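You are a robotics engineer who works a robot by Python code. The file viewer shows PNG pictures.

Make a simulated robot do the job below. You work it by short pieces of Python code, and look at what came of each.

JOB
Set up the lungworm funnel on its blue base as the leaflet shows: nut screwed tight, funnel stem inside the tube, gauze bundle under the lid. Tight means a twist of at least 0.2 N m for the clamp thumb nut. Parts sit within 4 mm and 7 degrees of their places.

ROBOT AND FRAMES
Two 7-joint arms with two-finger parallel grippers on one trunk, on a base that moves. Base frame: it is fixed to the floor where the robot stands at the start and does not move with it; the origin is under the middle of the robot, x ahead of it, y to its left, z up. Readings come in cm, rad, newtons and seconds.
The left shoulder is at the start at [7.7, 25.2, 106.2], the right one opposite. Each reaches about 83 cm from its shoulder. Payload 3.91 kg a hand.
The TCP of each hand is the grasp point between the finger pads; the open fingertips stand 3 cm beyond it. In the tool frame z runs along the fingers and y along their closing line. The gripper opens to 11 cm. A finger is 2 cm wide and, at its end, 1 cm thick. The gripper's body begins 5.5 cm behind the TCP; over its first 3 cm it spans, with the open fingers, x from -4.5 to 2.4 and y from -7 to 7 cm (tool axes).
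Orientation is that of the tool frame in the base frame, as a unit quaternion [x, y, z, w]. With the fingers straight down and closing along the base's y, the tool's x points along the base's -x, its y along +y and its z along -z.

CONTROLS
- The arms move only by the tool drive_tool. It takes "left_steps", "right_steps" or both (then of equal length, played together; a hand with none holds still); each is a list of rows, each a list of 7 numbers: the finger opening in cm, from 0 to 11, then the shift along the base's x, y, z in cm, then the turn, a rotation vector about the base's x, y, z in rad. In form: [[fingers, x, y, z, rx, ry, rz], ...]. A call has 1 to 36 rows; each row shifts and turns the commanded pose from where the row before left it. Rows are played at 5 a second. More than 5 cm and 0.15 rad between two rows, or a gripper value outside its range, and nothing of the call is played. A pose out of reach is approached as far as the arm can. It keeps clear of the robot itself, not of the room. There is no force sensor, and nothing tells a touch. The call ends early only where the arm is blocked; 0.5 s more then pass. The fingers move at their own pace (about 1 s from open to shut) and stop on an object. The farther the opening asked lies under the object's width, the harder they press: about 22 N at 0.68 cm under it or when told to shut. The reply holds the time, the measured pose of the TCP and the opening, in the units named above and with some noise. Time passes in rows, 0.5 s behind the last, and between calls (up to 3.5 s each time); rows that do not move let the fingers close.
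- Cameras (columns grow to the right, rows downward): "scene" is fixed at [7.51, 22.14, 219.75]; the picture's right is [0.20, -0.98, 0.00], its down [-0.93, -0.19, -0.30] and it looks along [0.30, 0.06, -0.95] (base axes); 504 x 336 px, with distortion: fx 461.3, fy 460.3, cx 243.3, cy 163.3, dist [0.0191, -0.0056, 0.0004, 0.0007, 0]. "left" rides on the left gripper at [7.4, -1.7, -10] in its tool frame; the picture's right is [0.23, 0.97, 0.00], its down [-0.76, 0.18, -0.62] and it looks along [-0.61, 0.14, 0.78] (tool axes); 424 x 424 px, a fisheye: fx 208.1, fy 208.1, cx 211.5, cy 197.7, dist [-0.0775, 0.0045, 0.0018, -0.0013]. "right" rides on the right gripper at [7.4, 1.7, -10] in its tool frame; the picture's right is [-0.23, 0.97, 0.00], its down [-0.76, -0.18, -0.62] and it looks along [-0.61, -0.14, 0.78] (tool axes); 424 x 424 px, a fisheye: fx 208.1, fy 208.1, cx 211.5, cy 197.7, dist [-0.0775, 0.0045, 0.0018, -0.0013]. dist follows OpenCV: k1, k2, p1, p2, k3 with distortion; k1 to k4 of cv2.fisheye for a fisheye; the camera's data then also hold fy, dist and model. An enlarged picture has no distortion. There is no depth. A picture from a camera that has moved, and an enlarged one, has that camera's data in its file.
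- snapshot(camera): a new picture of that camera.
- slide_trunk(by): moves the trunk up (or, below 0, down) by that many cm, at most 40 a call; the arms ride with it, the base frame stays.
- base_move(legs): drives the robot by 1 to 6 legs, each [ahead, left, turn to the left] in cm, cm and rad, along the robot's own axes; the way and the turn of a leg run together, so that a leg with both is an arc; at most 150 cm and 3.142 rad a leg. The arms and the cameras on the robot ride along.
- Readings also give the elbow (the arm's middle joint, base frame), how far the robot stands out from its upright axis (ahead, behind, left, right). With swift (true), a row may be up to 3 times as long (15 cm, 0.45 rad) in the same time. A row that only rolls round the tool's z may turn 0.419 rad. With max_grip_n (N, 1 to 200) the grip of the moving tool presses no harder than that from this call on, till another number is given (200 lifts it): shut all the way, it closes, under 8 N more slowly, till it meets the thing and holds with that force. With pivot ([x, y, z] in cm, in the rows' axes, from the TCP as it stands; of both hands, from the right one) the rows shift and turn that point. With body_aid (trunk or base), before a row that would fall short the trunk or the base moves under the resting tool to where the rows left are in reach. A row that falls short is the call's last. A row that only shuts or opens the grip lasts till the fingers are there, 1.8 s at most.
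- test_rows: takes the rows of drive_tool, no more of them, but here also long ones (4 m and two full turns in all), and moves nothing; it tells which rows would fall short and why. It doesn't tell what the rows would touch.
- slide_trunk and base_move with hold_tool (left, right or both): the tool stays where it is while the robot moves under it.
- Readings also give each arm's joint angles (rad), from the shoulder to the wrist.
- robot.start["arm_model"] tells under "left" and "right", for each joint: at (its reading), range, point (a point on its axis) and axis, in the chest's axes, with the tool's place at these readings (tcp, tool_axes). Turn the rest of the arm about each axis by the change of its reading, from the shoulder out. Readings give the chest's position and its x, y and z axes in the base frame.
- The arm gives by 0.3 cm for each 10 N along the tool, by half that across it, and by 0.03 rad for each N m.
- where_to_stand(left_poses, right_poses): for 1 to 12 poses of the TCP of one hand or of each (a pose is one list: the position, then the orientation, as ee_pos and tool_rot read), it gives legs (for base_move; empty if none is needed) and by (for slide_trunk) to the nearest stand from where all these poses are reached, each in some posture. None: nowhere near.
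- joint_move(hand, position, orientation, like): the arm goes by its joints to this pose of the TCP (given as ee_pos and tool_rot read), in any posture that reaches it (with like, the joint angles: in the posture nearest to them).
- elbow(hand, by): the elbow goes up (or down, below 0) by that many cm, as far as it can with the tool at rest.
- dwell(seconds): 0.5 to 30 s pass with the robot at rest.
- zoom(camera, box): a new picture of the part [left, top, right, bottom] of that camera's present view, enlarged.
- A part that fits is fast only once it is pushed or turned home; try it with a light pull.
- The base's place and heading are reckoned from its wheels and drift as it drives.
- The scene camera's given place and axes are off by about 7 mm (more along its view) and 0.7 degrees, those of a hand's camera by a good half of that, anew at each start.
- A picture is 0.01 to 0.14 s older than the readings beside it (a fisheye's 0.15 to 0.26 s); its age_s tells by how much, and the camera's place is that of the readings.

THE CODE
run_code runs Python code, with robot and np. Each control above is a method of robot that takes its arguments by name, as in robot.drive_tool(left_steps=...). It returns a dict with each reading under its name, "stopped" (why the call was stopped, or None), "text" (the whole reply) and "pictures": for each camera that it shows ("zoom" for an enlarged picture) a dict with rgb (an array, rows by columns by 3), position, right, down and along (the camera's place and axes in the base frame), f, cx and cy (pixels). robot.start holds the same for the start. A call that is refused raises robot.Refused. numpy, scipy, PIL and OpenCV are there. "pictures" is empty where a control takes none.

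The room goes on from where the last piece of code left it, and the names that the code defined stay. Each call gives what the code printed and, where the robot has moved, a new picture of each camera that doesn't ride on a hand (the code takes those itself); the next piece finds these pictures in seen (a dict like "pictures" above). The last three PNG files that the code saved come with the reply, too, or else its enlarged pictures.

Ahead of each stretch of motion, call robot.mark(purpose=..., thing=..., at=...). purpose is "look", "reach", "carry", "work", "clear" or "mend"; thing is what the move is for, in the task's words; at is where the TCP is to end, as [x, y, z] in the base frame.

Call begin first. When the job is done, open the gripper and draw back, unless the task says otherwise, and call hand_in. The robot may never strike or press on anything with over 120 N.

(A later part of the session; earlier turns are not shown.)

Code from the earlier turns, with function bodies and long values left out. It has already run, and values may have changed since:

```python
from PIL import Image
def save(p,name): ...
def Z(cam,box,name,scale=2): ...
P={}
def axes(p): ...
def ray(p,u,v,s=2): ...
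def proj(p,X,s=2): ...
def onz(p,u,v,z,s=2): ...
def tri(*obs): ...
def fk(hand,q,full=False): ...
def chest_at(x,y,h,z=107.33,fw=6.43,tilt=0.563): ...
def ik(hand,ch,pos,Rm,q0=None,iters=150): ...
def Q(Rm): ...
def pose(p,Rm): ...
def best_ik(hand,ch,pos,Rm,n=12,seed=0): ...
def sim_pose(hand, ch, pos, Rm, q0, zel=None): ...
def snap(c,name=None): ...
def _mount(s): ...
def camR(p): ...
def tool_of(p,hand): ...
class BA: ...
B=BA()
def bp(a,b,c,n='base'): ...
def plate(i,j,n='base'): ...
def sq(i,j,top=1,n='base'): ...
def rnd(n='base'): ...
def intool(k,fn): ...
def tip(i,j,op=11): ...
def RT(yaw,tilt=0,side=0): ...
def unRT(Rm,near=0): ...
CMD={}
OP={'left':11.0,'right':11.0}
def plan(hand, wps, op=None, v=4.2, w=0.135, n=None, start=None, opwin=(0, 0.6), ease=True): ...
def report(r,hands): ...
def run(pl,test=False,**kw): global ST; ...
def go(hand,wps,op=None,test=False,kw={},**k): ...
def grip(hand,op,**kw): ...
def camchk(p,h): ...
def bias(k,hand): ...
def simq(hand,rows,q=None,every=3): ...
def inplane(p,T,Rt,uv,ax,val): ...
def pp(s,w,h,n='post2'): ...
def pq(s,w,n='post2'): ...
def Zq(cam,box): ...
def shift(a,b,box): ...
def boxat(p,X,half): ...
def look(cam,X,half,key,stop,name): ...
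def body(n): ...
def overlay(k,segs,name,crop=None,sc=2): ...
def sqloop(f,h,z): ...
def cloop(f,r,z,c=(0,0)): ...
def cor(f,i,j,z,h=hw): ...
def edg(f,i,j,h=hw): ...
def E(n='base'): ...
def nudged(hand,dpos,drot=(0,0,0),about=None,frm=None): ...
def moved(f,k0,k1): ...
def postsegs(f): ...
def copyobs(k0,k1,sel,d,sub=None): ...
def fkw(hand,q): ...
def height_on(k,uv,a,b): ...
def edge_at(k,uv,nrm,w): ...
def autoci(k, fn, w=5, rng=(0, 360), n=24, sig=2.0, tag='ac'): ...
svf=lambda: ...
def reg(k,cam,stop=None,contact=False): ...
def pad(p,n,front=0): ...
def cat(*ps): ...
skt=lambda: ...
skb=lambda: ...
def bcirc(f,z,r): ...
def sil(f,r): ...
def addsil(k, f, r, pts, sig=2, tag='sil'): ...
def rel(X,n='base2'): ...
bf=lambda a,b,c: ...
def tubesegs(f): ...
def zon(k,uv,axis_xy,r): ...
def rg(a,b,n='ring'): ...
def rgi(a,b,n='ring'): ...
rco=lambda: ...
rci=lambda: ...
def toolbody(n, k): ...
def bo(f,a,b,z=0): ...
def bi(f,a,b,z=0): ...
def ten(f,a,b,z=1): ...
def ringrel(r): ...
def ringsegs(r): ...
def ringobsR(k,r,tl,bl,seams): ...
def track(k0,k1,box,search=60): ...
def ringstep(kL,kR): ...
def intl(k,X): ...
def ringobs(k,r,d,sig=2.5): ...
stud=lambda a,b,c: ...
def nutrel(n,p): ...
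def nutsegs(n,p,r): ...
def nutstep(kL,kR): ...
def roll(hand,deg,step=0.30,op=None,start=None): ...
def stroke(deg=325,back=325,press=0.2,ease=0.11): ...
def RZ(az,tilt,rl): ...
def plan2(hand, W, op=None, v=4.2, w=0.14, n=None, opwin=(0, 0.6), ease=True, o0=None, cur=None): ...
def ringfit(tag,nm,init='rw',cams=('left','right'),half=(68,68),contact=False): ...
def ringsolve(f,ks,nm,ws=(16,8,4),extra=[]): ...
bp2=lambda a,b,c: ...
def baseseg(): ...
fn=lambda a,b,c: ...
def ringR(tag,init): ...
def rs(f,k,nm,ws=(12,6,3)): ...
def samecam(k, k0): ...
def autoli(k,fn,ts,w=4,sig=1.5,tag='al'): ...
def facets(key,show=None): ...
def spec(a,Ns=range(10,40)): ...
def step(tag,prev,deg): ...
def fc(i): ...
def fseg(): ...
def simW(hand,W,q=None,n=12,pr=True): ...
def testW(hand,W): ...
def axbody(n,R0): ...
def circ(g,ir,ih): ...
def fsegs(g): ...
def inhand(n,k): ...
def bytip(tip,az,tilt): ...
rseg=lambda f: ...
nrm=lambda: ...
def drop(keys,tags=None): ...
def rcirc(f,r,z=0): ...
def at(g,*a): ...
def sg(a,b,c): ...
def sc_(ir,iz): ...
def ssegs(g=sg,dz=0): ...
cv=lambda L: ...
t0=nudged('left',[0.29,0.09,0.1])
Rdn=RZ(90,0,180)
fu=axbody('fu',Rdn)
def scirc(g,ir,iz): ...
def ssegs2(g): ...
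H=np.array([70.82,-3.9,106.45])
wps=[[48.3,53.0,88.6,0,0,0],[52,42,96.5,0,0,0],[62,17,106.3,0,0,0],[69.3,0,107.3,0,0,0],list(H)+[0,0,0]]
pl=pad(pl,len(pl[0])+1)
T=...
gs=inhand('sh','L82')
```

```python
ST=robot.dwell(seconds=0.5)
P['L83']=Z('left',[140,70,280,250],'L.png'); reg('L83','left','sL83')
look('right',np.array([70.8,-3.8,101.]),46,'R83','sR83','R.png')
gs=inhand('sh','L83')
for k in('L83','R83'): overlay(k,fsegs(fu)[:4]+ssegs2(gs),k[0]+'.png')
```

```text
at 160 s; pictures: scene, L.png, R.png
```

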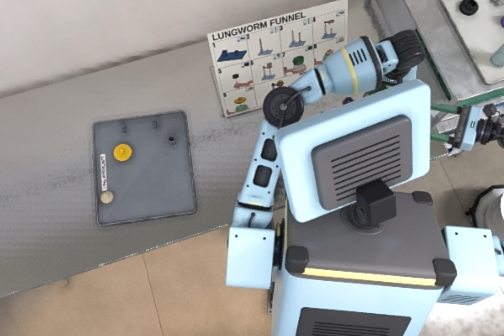

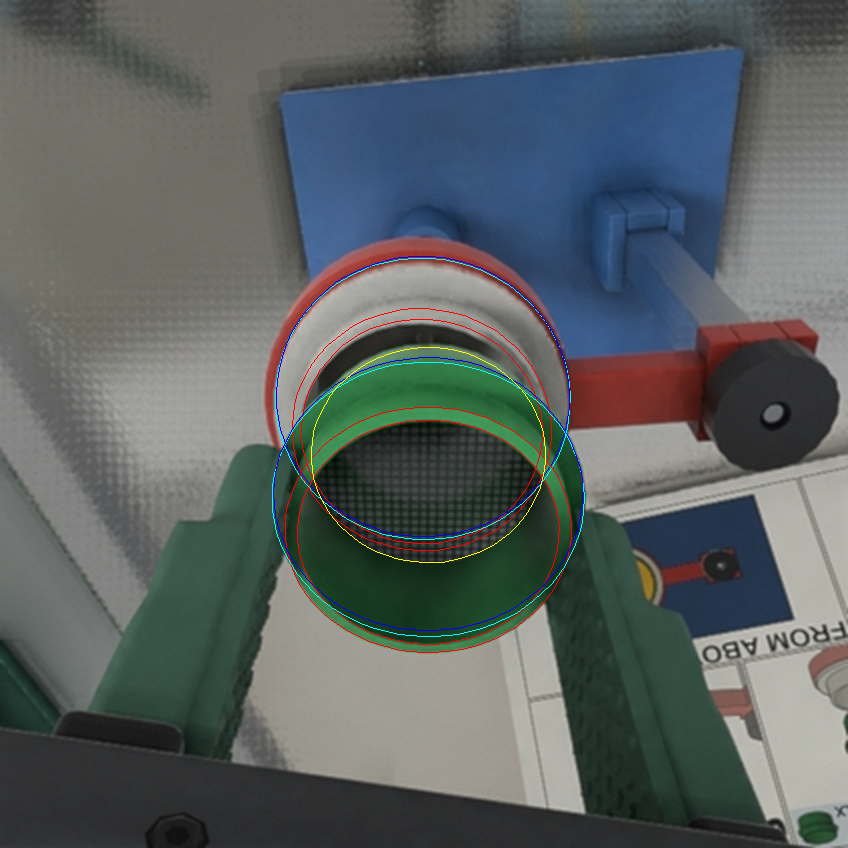

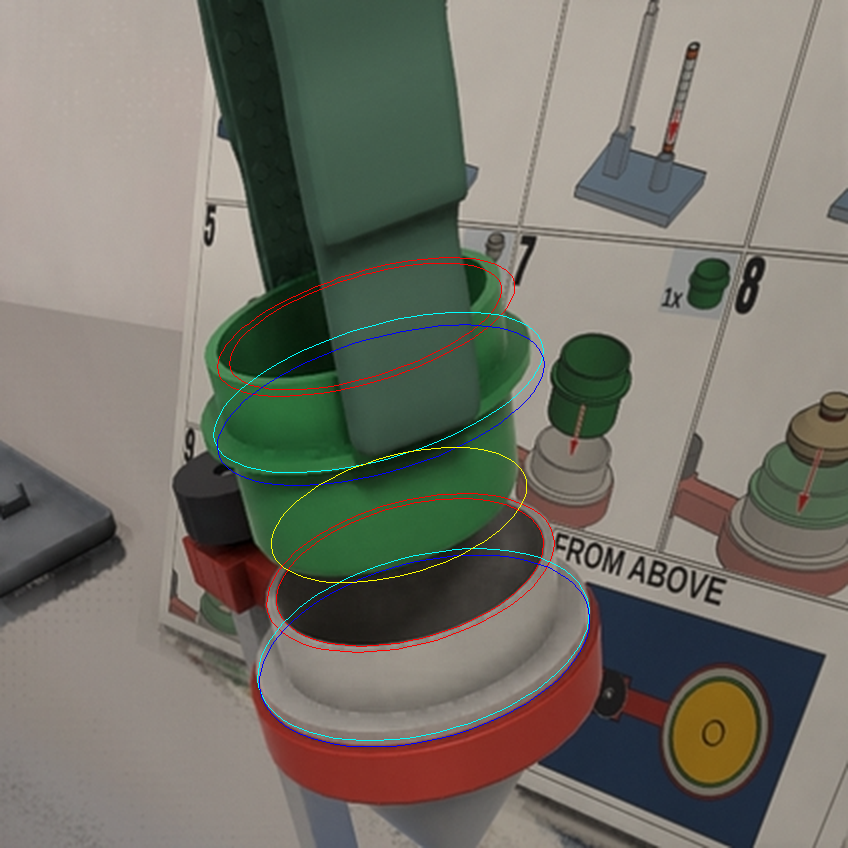

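```python
drop(['L78','R81'])
B.par['sL83'][2][:]=[.2]*3+[.002]*3; B.par['fu'][1][:]=[70.8,-3.9,100.15,0,0]
B.ci('R83',scirc(gs,0,2),[(205,358),(270,389),(503,285),(245,303)],2,'so'); B.ci('R83',scirc(gs,3,4),[(201,415),(528,335)],2,'sf'); B.ci('R83',scirc(gs,3,5),[(290,477),(230,458)],2,'sfb')
B.ci('L83',circ(fu,1,None),[(420,324),(340,356)],2,'i'); B.ci('L83',circ(fu,2,3),[(420,263),(280,380),(566,380)],2,'fl')
autoci('R83',circ(fu,1,None),4,(-20,190),tag='i'); autoci('L83',scirc(gs,1,2),3,tag='si')
fr=['fu','sh','sL83','sR83']; B.solve(fr)
for w in(4,3):
    autoci('R83',circ(fu,1,None),w,(-20,190),n=36,tag='i'); autoci('R83',circ(fu,2,4),w,(20,160),tag='fl')
    autoci('R83',scirc(gs,1,2),w,(130,205),n=48,tag='si'); autoci('R83',scirc(gs,6,7),w+2,(30,150),n=36,tag='sb')
    autoci('L83',circ(fu,1,None),w,(215,320),n=48,tag='i'); autoci('L83',circ(fu,2,4),w,(175,355),n=36,tag='fl'); autoci('L83',scirc(gs,6,7),w,(245,295),n=60,tag='sb')
    B.solve(fr)
B.show(*fr); hb=B['sd'][2]-B['sd'][7]
print('foot-rim',B.sd(lambda:gs(0,0,hb)-fu(0,0,0)),'axes',gs(0,0,0)-gs(0,0,1),fu(0,0,0)-fu(0,0,1),bias('L83','left'))
for k in('L83','R83'): overlay(k,fsegs(fu)[:4]+ssegs2(gs),k[0]+'.png',sc=4,crop=(180,220,620,780) if k[0]=='R' else (240,220,620,680))
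```

```text
big R83 sfb [ 0.8 -8.4]
rms 0.61 82
  big R83 sfb [ 1.2 -8.1]
rms 0.5 149
  big R83 sfb [ 1.2 -8.1]
rms 0.52 154
fu [ 70.8239  -3.9875 100.1929   0.002    0.0082] +- [0.067 0.078 0.062 0.005 0.006]
sh [ 0.0807 -0.0267  2.0581 -0.007   0.017 ] +- [0.013 0.007 0.022 0.005 0.004]
sL83 [-0.22   -0.0436 -0.0281  0.0003  0.0004  0.0004] +- [0.067 0.078 0.063 0.002 0.002 0.002]
sR83 [ 0.0958 -0.1253  0.1019 -0.0013 -0.0002 -0.0006] +- [0.063 0.064 0.057 0.001 0.001 0.001]
foot-rim (array([-0.22 ,  0.186,  1.193]), array([0.016, 0.022, 0.023])) axes [ 0.016 -0.007  1.   ] [ 0.002 -0.008  1.   ] [-0.085  0.105  0.129 -0.093  0.04  -0.017]
at 160 s; pictures: L.png, R.png
```

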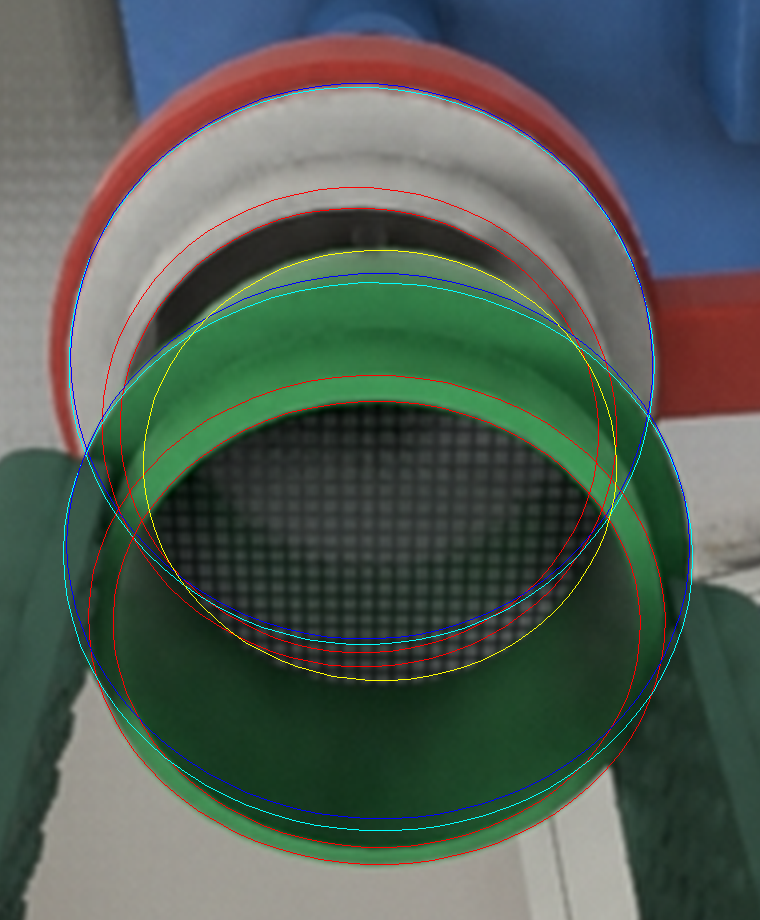

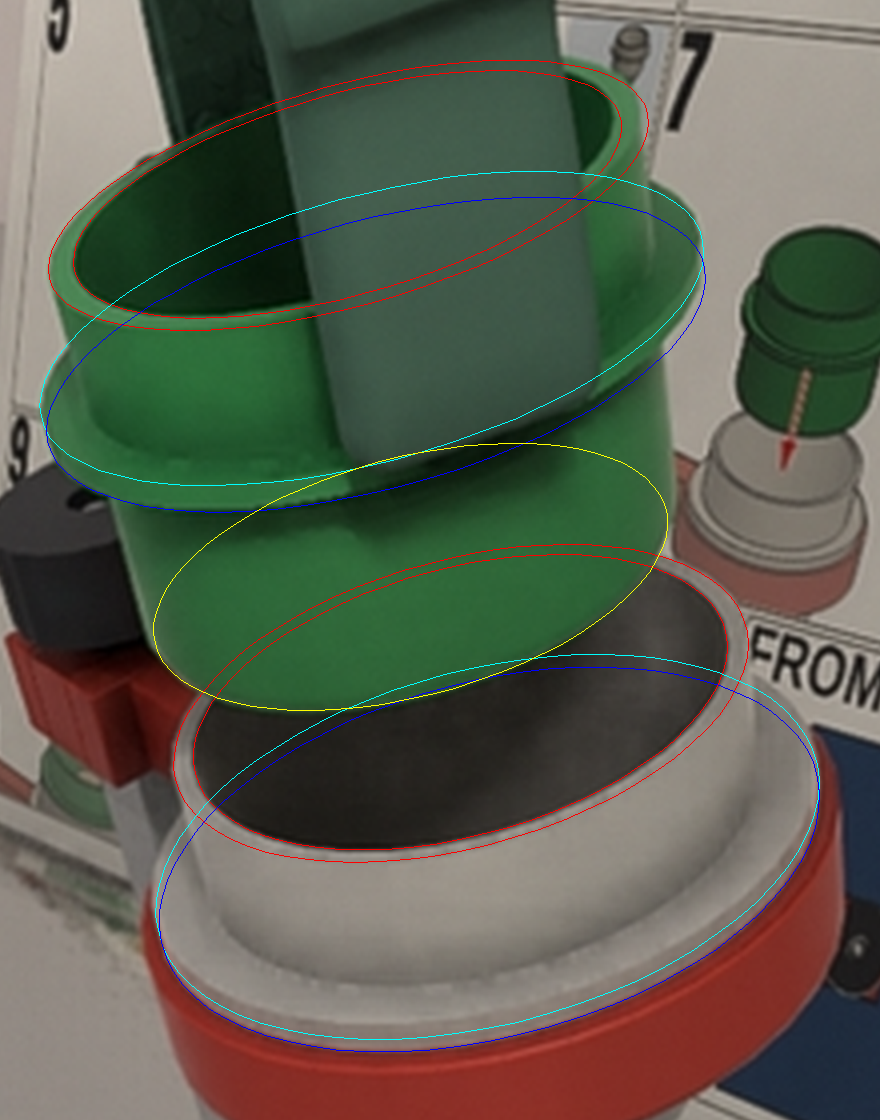

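```python
rows=[[0,0.2,-0.19,-0.35,0,0,0],[0,0,0,-0.6,0,0,0],[0,0,0,-0.55,0,0,0],[0,0,0,0,0,0,0],[0,0,0,0,0,0,0]]
t0=CMD['left'].copy(); t0[:3]+=np.array(rows)[:,1:4].sum(0)
robot.mark(purpose='carry',thing='sieve',at=[float(t0[0]),float(t0[1]),float(t0[2]-1.65)])
r=run({'left':(rows,t0,0)})
P['L84']=Z('left',[150,100,270,240],'L.png'); reg('L84','left','sL84',True)
P['R84']=Z('right',P['R83']['box'],'R.png')
```

```text
left cmd [ 71.02  -4.09 104.95   0.     0.     0.  ] meas-cmd [-0.14   0.01   0.03  -0.114  0.115 -0.114] open 5.11 
  q [2.491, -0.086, -1.518, 1.082, 1.878, -1.751, 1.1] elbow [54.8, 21.75, 117.77]
t 161.1 stopped None chest [24.39, -1.19, 107.19]
at 161 s; pictures: scene, L.png, R.png
```

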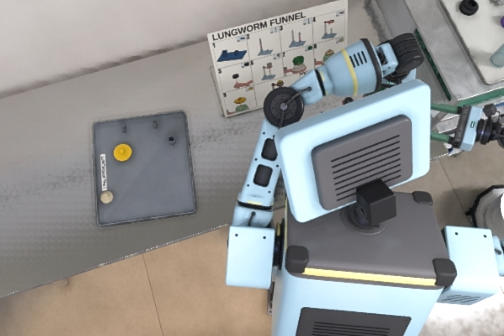

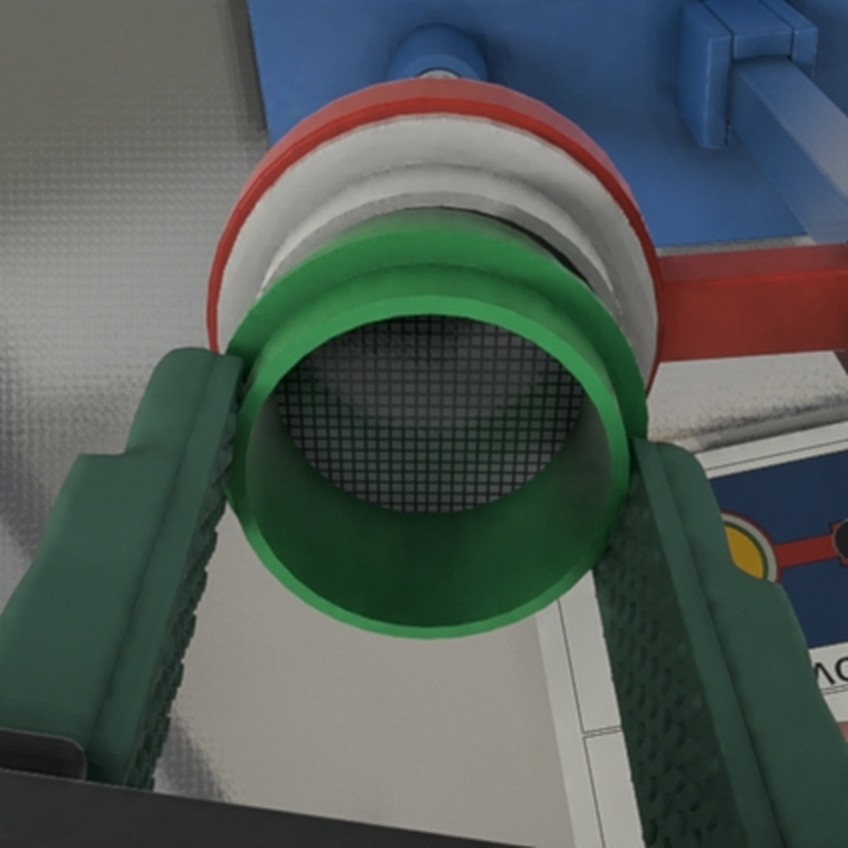

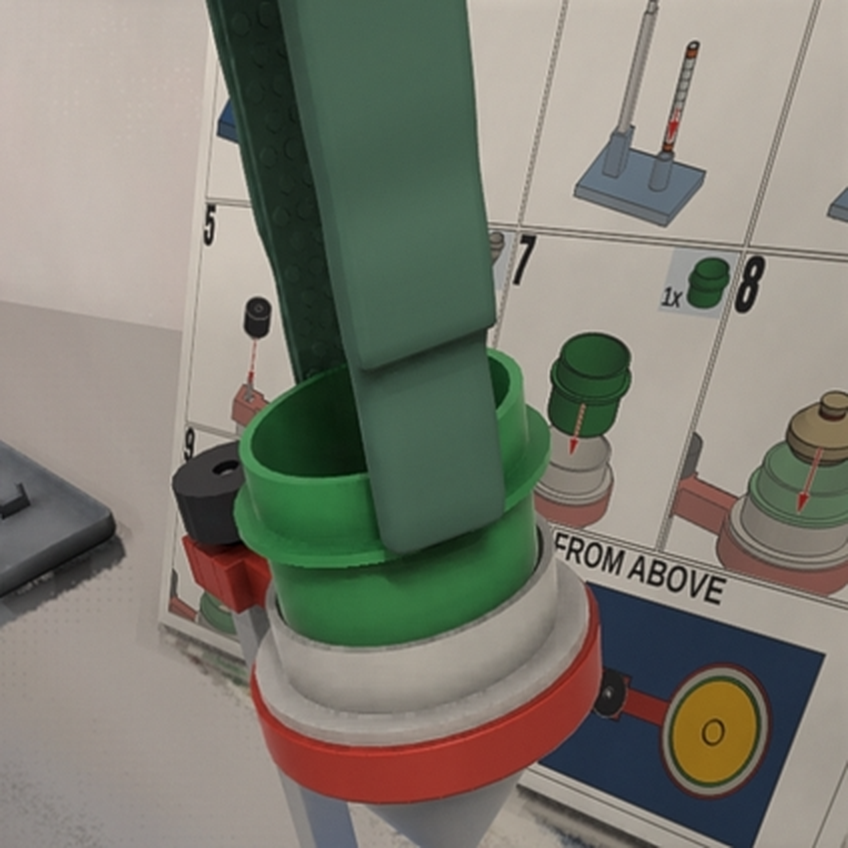

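```python
rows=[[0,0.03,0.04,-0.55,0,0,0],[0,0,0,-0.7,0,0,0],[0,0,0,-0.47,0,0,0],[0,0,0,0,0,0,0],[0,0,0,0,0,0,0]]
t0=CMD['left'].copy(); t0[:3]+=np.array(rows)[:,1:4].sum(0)
r=run({'left':(rows,t0,0)})
P['L85']=Z('left',[150,100,270,240],'L.png'); reg('L85','left','sL85',True)
P['R85']=Z('right',P['R83']['box'],'R.png'); print(shift(P['L84'],P['L85'],(300,280,560,640)))
```

```text
left cmd [ 71.05  -4.05 103.23   0.     0.     0.  ] meas-cmd [-0.12  -0.18   0.17  -0.115  0.115  0.   ] open 5.11 
  q [2.461, -0.075, -1.529, 1.117, 1.859, -1.728, 1.115] elbow [55.2, 21.98, 116.89]
t 162.2 stopped None chest [24.38, -1.19, 107.19]
(array([ 0.128, -0.103], dtype=float32), 0.998)
at 162 s; pictures: scene, L.png, R.png
```

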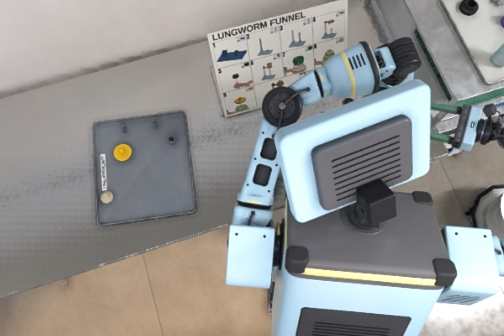

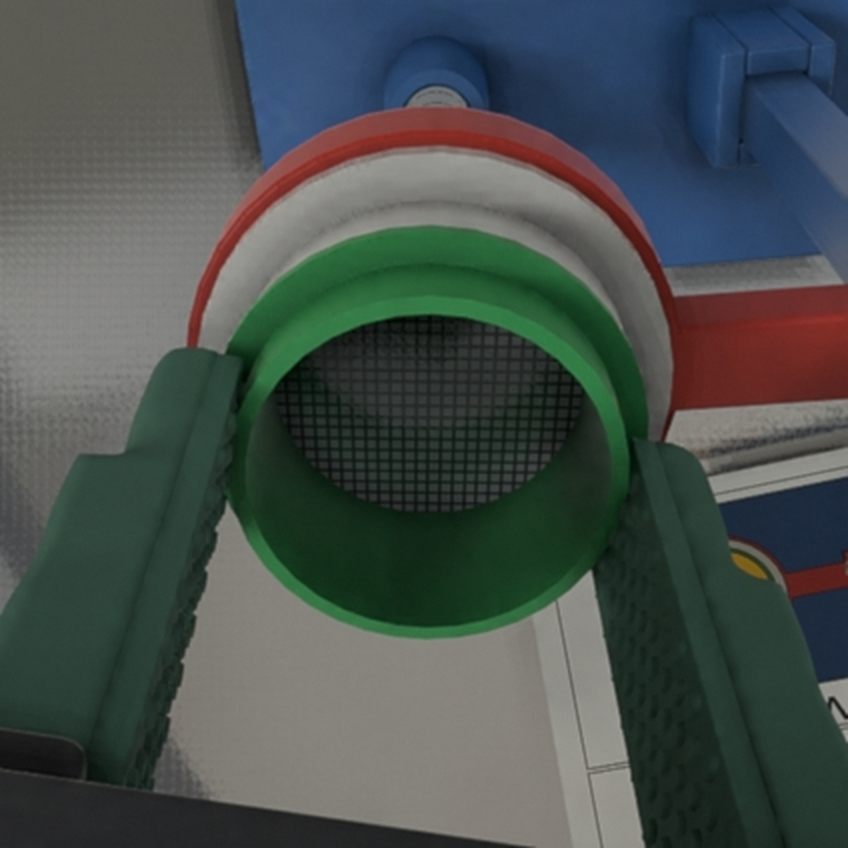

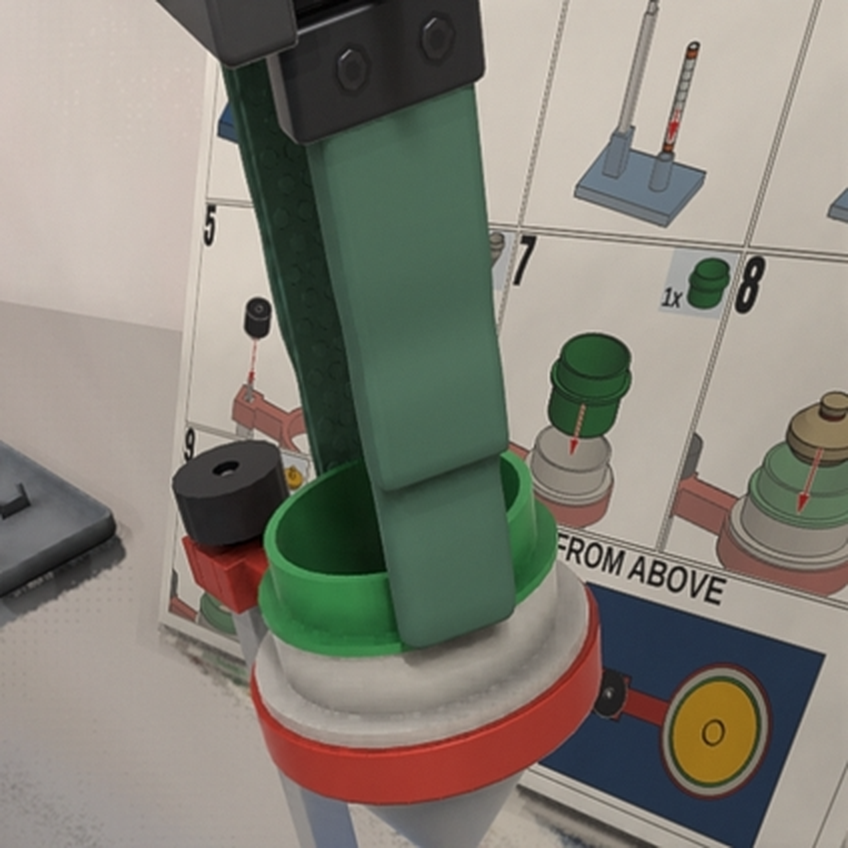

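```python
B.add('gx',B['gknob'][:2].copy(),[.2,.2]); B.add('gd',[0.72,82.18, 0.55,81.6, 1.88,80.95, 80.45],[.1,.15,.15,.3,.1,.3,.3])
B.add('lx',B['lknob'][:2].copy(),[.2,.2]); B.add('ld',[0.67,82.5, 81.0, 2.8,80.72, 2.3,80.2],[.1,.15,.3,.15,.3,.2,.05])
def gg(a,b,c): return np.r_[B['gx']+[a,b],c]
def lg(a,b,c): return np.r_[B['lx']+[a,b],c]
GI=((0,1),(2,3),(4,5),(4,6)); LI=((0,1),(0,2),(3,2),(3,4),(5,6))
def gsegs(g=gg): return [(cloop(g,B['gd'][i],B['gd'][j]),c) for (i,j),c in zip(GI,('red','cyan','blue','lime'))]
def lsegs(g=lg): return [(cloop(g,B['ld'][i],B['ld'][j]),c) for (i,j),c in zip(LI,('red','cyan','blue','lime','magenta'))]
overlay('R69f',gsegs(),'a.png',sc=12,crop=(570,380,700,495)); overlay('R71s',lsegs(),'b.png',sc=8,crop=(430,165,630,335))
overlay('L71g',gsegs(),'t.png',sc=6,crop=(30,290,260,570)); overlay('L71l',lsegs(),'t2.png',sc=4,crop=(90,320,480,660))
i1=Image.open('t.png'); i2=Image.open('t2.png'); im=Image.new('RGB',(i1.width+i2.width,max(i1.height,i2.height))); im.paste(i1,(0,0)); im.paste(i2,(i1.width,0)); im.save('c.png')
Image.open('a.png').save('a.png'); Image.open('b.png').save('b.png')
```

```text
at 162 s; pictures: c.png, a.png, b.png
```

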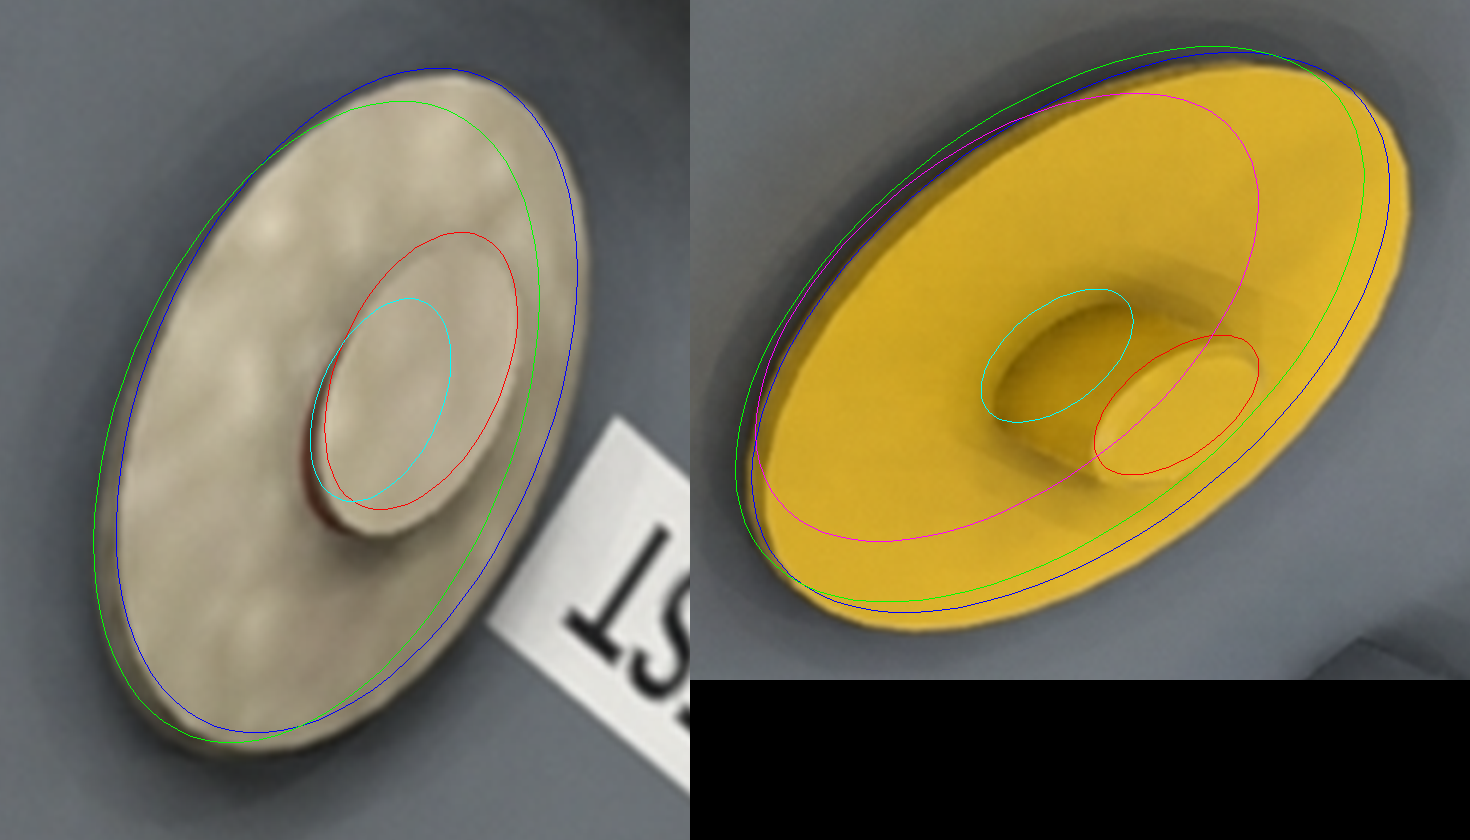

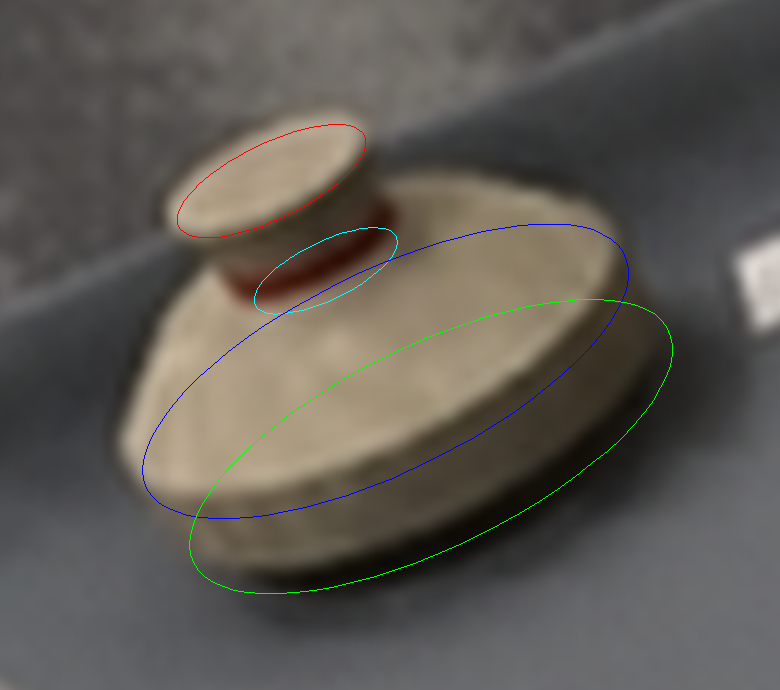

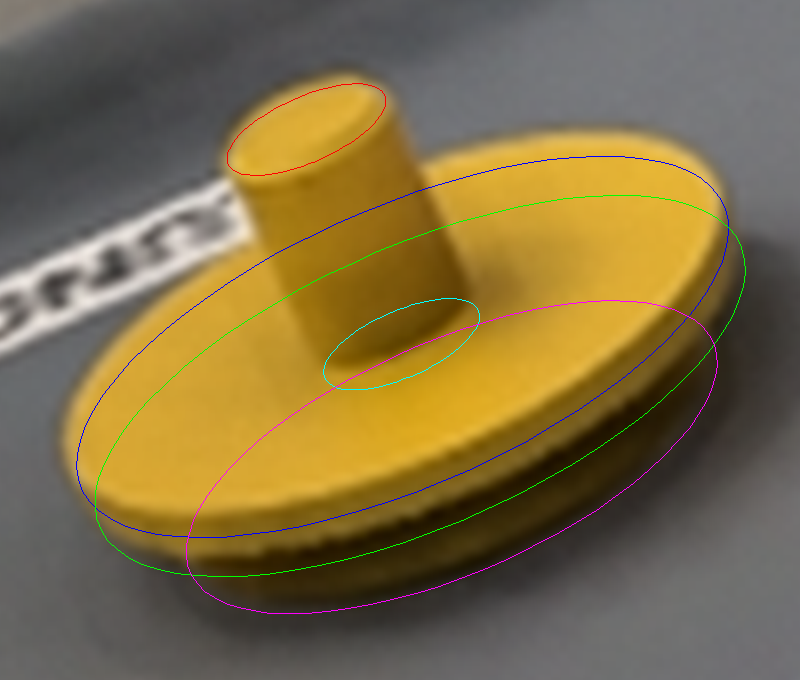

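```python
B.par['gd'][0][:]=[0.78,82.22,0.62,81.65,1.92,81.1,80.6]; B.par['gd'][1][:]=B['gd']; B.par['ld'][0][:]=[0.70,82.52,81.15,2.83,80.87,2.3,80.2]; B.par['ld'][1][:]=B['ld']
drop(['L83','R83','L81'])
Gg=np.r_[B['gx']+[0.15,-0.1],84.8]
t1=nudged('left',[0,0,1.8]); p0=([[6.6,0,0,0,0,0,0],[6.6,0,0,1.8,0,0,0]],t1,6.6)
OPs=OP['left']; OP['left']=6.6
wps=[[70.3,-2.2,106.6,0,0,0],[62,17,105.5,0,0,0],[47,48,95,0,0,0],[34,67.5,89,0,0,0],list(Gg+[0.1,-0.1,2.3])+[0,0,0]]
p1=plan('left',wps,3.0,v=4.5,start=t1,opwin=(0.3,0.7)); OP['left']=OPs
t2=p1[1].copy(); t2[:3]=Gg; p2=([[3.0,-0.1,0.1,-1.4,0,0,0],[3.0,0,0,-0.9,0,0,0]],t2,3.0)
pl=cat(p0,p1,p2); pl=pad(pl,len(pl[0])+2)
T=CMD['left'][:3].copy()
for r_ in pl[0]: T=T+r_[1:4]; print(T.round(1),np.round(np.linalg.norm(r_[1:4]),1),round(r_[0],2))
run({'left':pl},test=True); _=simq('left',pl[0])
```

```text
[ 71.   -4.  103.2] 0.0 6.6
[ 71.  -4. 105.] 1.8 6.6
[ 70.4  -2.3 106.6] 2.4 6.6
[ 68.8   1.4 106.5] 4.0 6.6
[ 67.1   5.5 106.4] 4.5 6.6
[ 65.3   9.6 106.1] 4.5 6.6
[ 63.5  13.7 105.8] 4.5 6.6
[ 61.7  17.7 105.4] 4.5 6.6
[ 59.9  21.7 104.7] 4.5 6.3
[ 58.1  25.7 103.7] 4.5 5.87
[ 56.3  29.5 102.3] 4.5 5.44
[ 54.5  33.4 100.8] 4.5 5.01
[52.7 37.1 99.3] 4.5 4.59
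[50.8 40.9 97.7] 4.5 4.16
[48.9 44.6 96.2] 4.5 3.73
[46.8 48.3 94.9] 4.5 3.3
[44.6 52.  93.8] 4.5 3.0
[42.2 55.7 92.9] 4.5 3.0
[39.7 59.3 92. ] 4.5 3.0
[37.2 62.8 90.9] 4.5 3.0
[34.8 66.3 89.6] 4.5 3.0
[33.1 68.8 88.1] 3.3 3.0
[32.3 70.  87.1] 1.8 3.0
[32.2 70.1 85.7] 1.4 3.0
[32.2 70.1 84.8] 0.9 3.0
[32.2 70.1 84.8] 0.0 3.0
[32.2 70.1 84.8] 0.0 3.0
[27] every row is in reach
0 [ 71.  -4. 103.] [ 2.458 -0.077 -1.531  1.11   1.856 -1.724  1.112] el [ 55.  22. 117.] wr [ 71.  -4. 122.] 0.0
3 [ 69.   1. 107.] [ 2.505  0.102 -1.488  1.318  1.904 -1.772  1.162] el [ 54.  28. 118.] wr [ 69.   1. 126.] 0.0
6 [ 64.  14. 106.] [ 2.497  0.509 -1.459  1.762  1.943 -1.784  1.208] el [ 50.  41. 117.] wr [ 64.  14. 125.] 0.0
9 [ 58.  26. 104.] [ 2.472  0.913 -1.439  2.05   1.948 -1.821  1.096] el [ 42.  51. 114.] wr [ 58.  26. 123.] 0.0
12 [53. 37. 99.] [ 2.407  1.331 -1.451  2.207  1.858 -1.837  0.815] el [ 30.  57. 109.] wr [ 53.  37. 118.] 0.0
15 [47. 48. 95.] [ 2.347  1.712 -1.497  2.196  1.715 -1.818  0.397] el [ 18.  57. 106.] wr [ 47.  48. 114.] 0.0
18 [40. 59. 92.] [ 2.323  1.978 -1.537  2.023  1.594 -1.789 -0.058] el [ 10.  55. 104.] wr [ 40.  59. 111.] 0.0
21 [33. 69. 88.] [ 2.306  2.085 -1.613  1.745  1.506 -1.69  -0.446] el [  7.  53. 104.] wr [ 33.  69. 107.] 0.0
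24 [32. 70. 85.] [ 2.308  2.094 -1.707  1.693  1.487 -1.596 -0.499] el [  7.  53. 103.] wr [ 32.  70. 104.] 0.0
26 [32. 70. 85.] [ 2.308  2.094 -1.707  1.693  1.487 -1.596 -0.499] el [  7.  53. 103.] wr [ 32.  70. 104.] 0.0
at 162 s; pictures: scene
```

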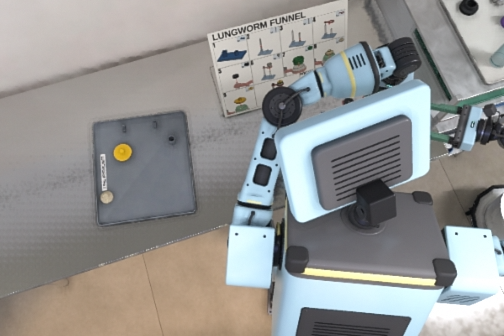

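```python
rows=[list(r_) for r_ in pl[0]]; rows[1][3]+=0.5; rows[2][3]-=0.5
robot.mark(purpose='clear',thing='sieve',at=[float(x) for x in t1[:3]])
r=grip('left',6.6)
robot.mark(purpose='reach',thing='gauze bundle',at=[float(x) for x in Gg])
r=run({'left':(rows[1:],pl[1],pl[2])})
look('left',np.r_[B['gx'],81.7],48,'L86','sL86','L.png'); overlay('L86',gsegs(),'L.png')
look('right',np.r_[B['gx'],82.5],12,'R86g','sR86','a.png'); P['R86']=Z('right',P['R83']['box'],'R.png'); reg('R86','right','sR86')
```

```text
left cmd [ 71.05  -4.05 103.23   0.     0.     0.  ] meas-cmd [-0.18  -0.09   0.02  -0.115  0.115  0.   ] open 6.61 
  q [2.459, -0.075, -1.529, 1.119, 1.857, -1.726, 1.117] elbow [54.97, 21.9, 116.75]
t 162.8 stopped None chest [24.4, -1.18, 107.18]
left cmd [32.161 70.116 84.8    0.     0.     0.   ] meas-cmd [-0.041  0.194  0.03  -0.229 -0.23   0.229] open 2.97 
  q [2.255, 2.091, -1.689, 1.691, 1.506, -1.567, -0.504] elbow [6.76, 52.8, 104.22]
t 168.1 stopped None chest [24.36, -1.14, 107.31]
at 168 s; pictures: scene, L.png, a.png, R.png
```

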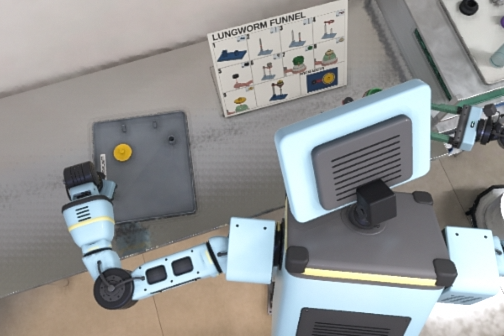

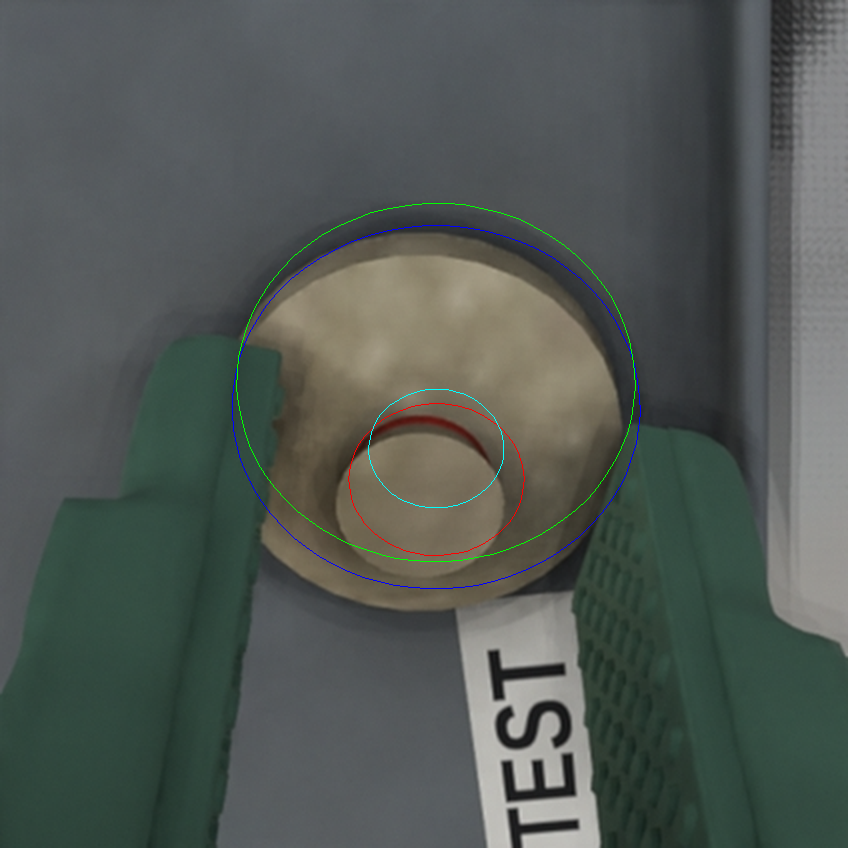

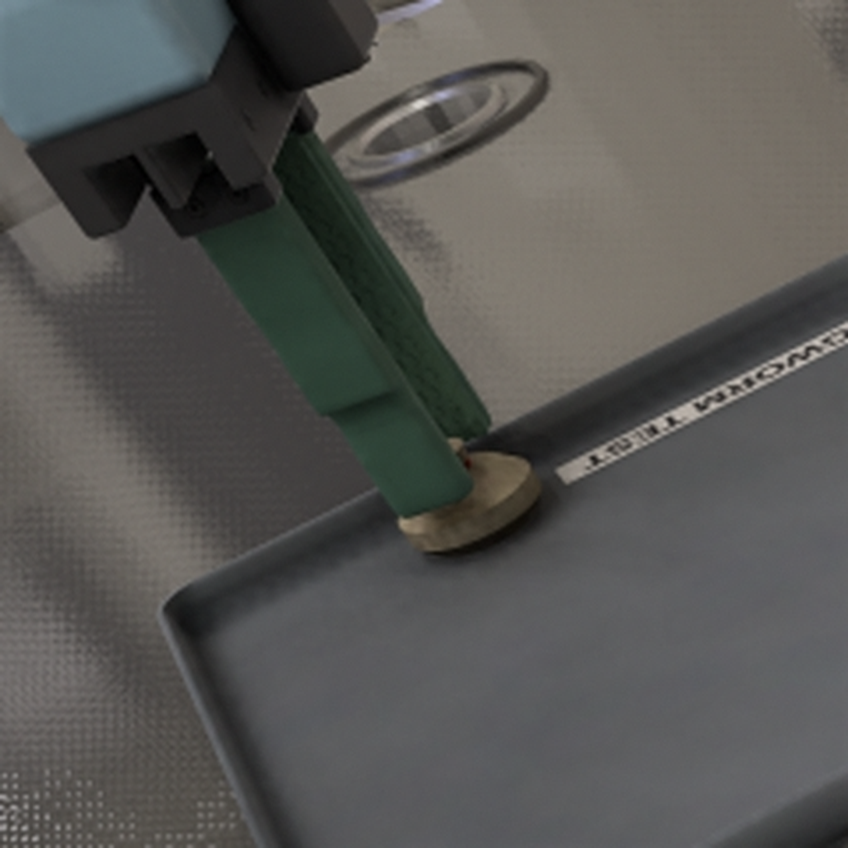

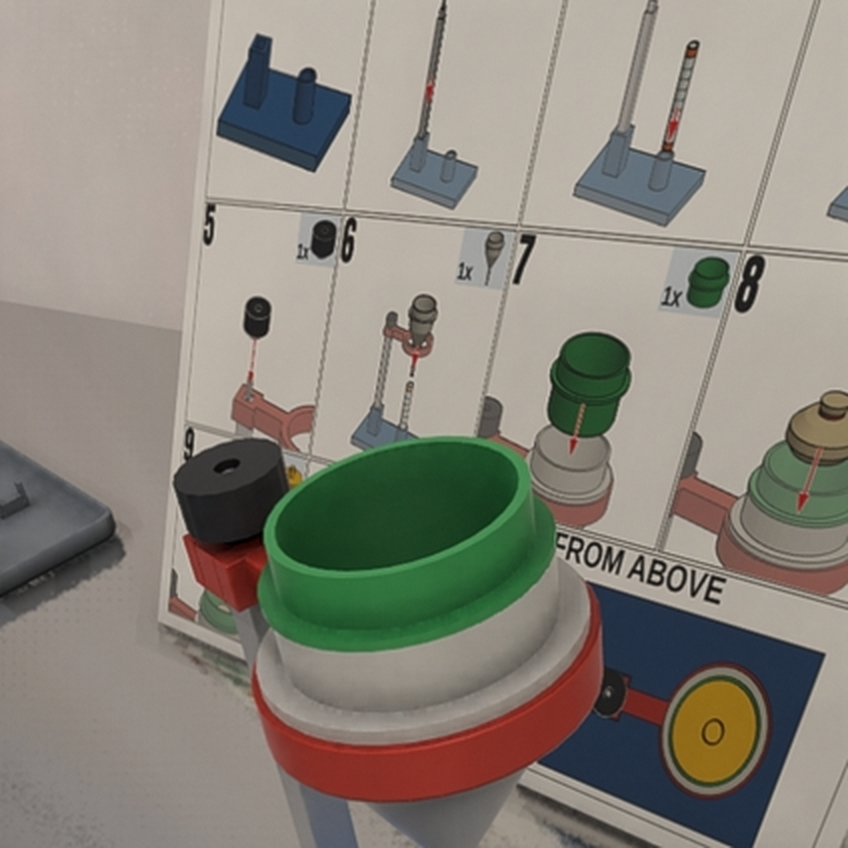

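```python
def gc(g,i,j): return lambda:(g(0,0,B['gd'][j]),g(0,0,1)-g(0,0,0),B['gd'][i])
B.par['sL86'][2][:]=[.3,.3,.12]+[.0015]*3; B.par['gd'][2][:]=[.05,.05,.1,.1,.05,.08,.15]
B.ci('L86',gc(gg,0,1),[(420,433),(336,505),(503,505),(420,576)],2,'k'); B.ci('L86',gc(gg,4,5),[(420,254),(420,611),(620,420),(290,300),(300,570)],2,'s'); B.ci('L86',gc(gg,4,6),[(420,232)],2,'b'); B.solve(['sL86','gd'])
for w in(4,3):
    autoci('L86',gc(gg,0,1),w,tag='k'); autoci('L86',gc(gg,4,5),w,(225,350),tag='s'); autoci('L86',gc(gg,4,5),w,(60,130),tag='s2'); B.solve(['sL86','gd'])
B.show('gd','sL86'); print(bias('L86','left'),intl('L86',gg(0,0,B['gd'][1]))); overlay('L86',gsegs(),'L.png')
# the rim of the sieve as it now sits
B.add('su',[70.85,-4.0,101.4,0,0],[.2,.2,.1,.01,.01]); su=axbody('su',Rdn); B.par['sR86'][0][:]=B['sR83']; samecam('R86','R83')
for w in(8,4,3):
    autoci('R86',scirc(su,1,2),w,n=36,tag='i'); B.solve(['su'],show=4)
B.show('su'); overlay('R86',ssegs2(su)[:4],'R.png')
```

```text
rms 0.64 10
rms 0.1 37
rms 0.1 36
gd [ 0.7553 82.2154  0.62   81.65    1.9122 81.113  80.6075] +- [0.008 0.04  0.1   0.1   0.017 0.044 0.061]
sL86 [-0.287  -0.0022  0.0003  0.0008 -0.0007  0.0014] +- [0.067 0.015 0.109 0.001 0.001 0.001]
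[-0.299  0.239  0.004 -0.205 -0.184  0.125] [-0.158 -0.144  2.587]
rms 0.65 32
rms 0.24 32
rms 0.23 36
su [ 70.8277  -3.7851 101.3439   0.0047   0.009 ] +- [0.022 0.095 0.042 0.005 0.004]
at 168 s; pictures: L.png, R.png
```

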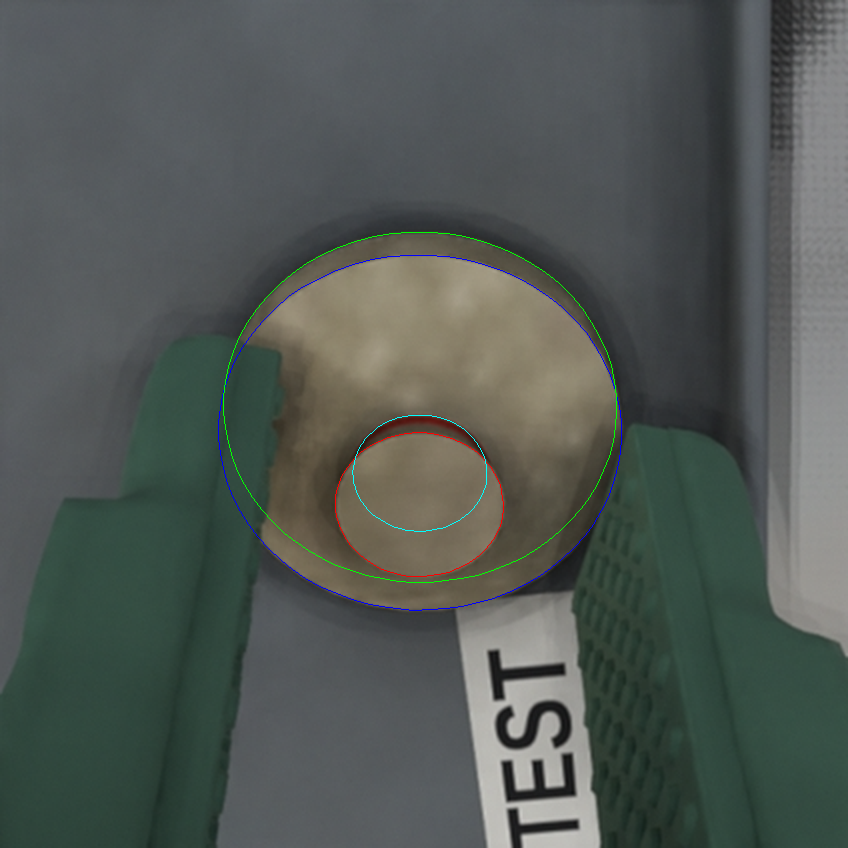

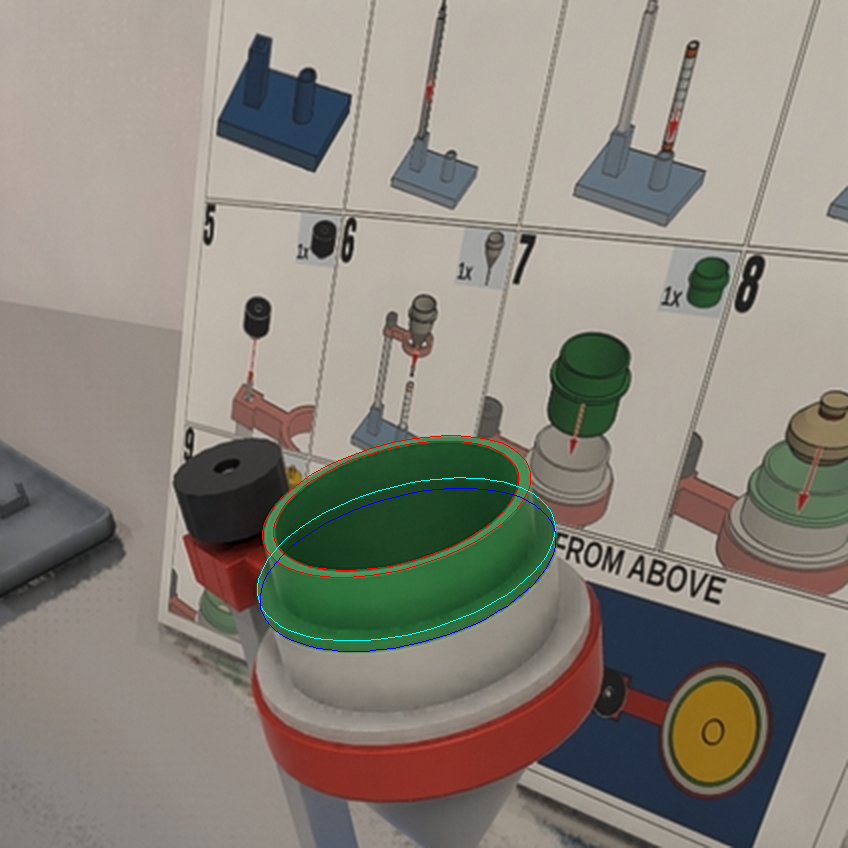

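```python
t0=nudged('left',[0.16,-0.14,-0.15])
robot.mark(purpose='reach',thing='gauze bundle',at=[float(x) for x in t0[:3]])
r=run({'left':([[2.4,0.16,-0.14,-0.15,0,0,0],[0,0,0,0,0,0,0],[0,0,0,0,0,0,0]],t0,0)},max_grip_n=14)
P['L87']=Z('left',P['L86']['box'],'a.png'); reg('L87','left','sL87',True)
assert 1.0<ST['left_opening']<1.7
t1=nudged('left',[0.2,-0.3,2.5])
robot.mark(purpose='carry',thing='gauze bundle',at=[float(x) for x in t1[:3]])
r=run({'left':([[0,0,0,0.9,0,0,0],[0,0.2,-0.3,1.6,0,0,0]],t1,0)})
P['L88']=Z('left',P['L86']['box'],'L.png'); reg('L88','left','sL88'); P['R88g']=Z('right',P['R86g']['box'],'R.png'); print(track('L87','L88',(330,250,520,600),30))
```

```text
left cmd [32.321 69.976 84.65   0.    -0.     0.   ] meas-cmd [-0.111  0.184  0.21  -0.229 -0.115  0.344] open 1.33 
  q [2.251, 2.089, -1.688, 1.698, 1.506, -1.566, -0.496] elbow [6.76, 52.92, 104.27]
t 169.4 stopped None chest [24.35, -1.16, 107.31]
left cmd [32.521 69.676 87.15   0.    -0.     0.   ] meas-cmd [-0.071  0.104  0.11  -0.229 -0.115  0.344] open 1.33 
  q [2.236, 2.089, -1.611, 1.712, 1.524, -1.628, -0.487] elbow [6.52, 52.73, 104.53]
t 170.2 stopped None chest [24.36, -1.14, 107.31]
(array([-0.036, -0.141], dtype=float32), 0.99)
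at 170 s; pictures: scene, a.png, L.png, R.png
```

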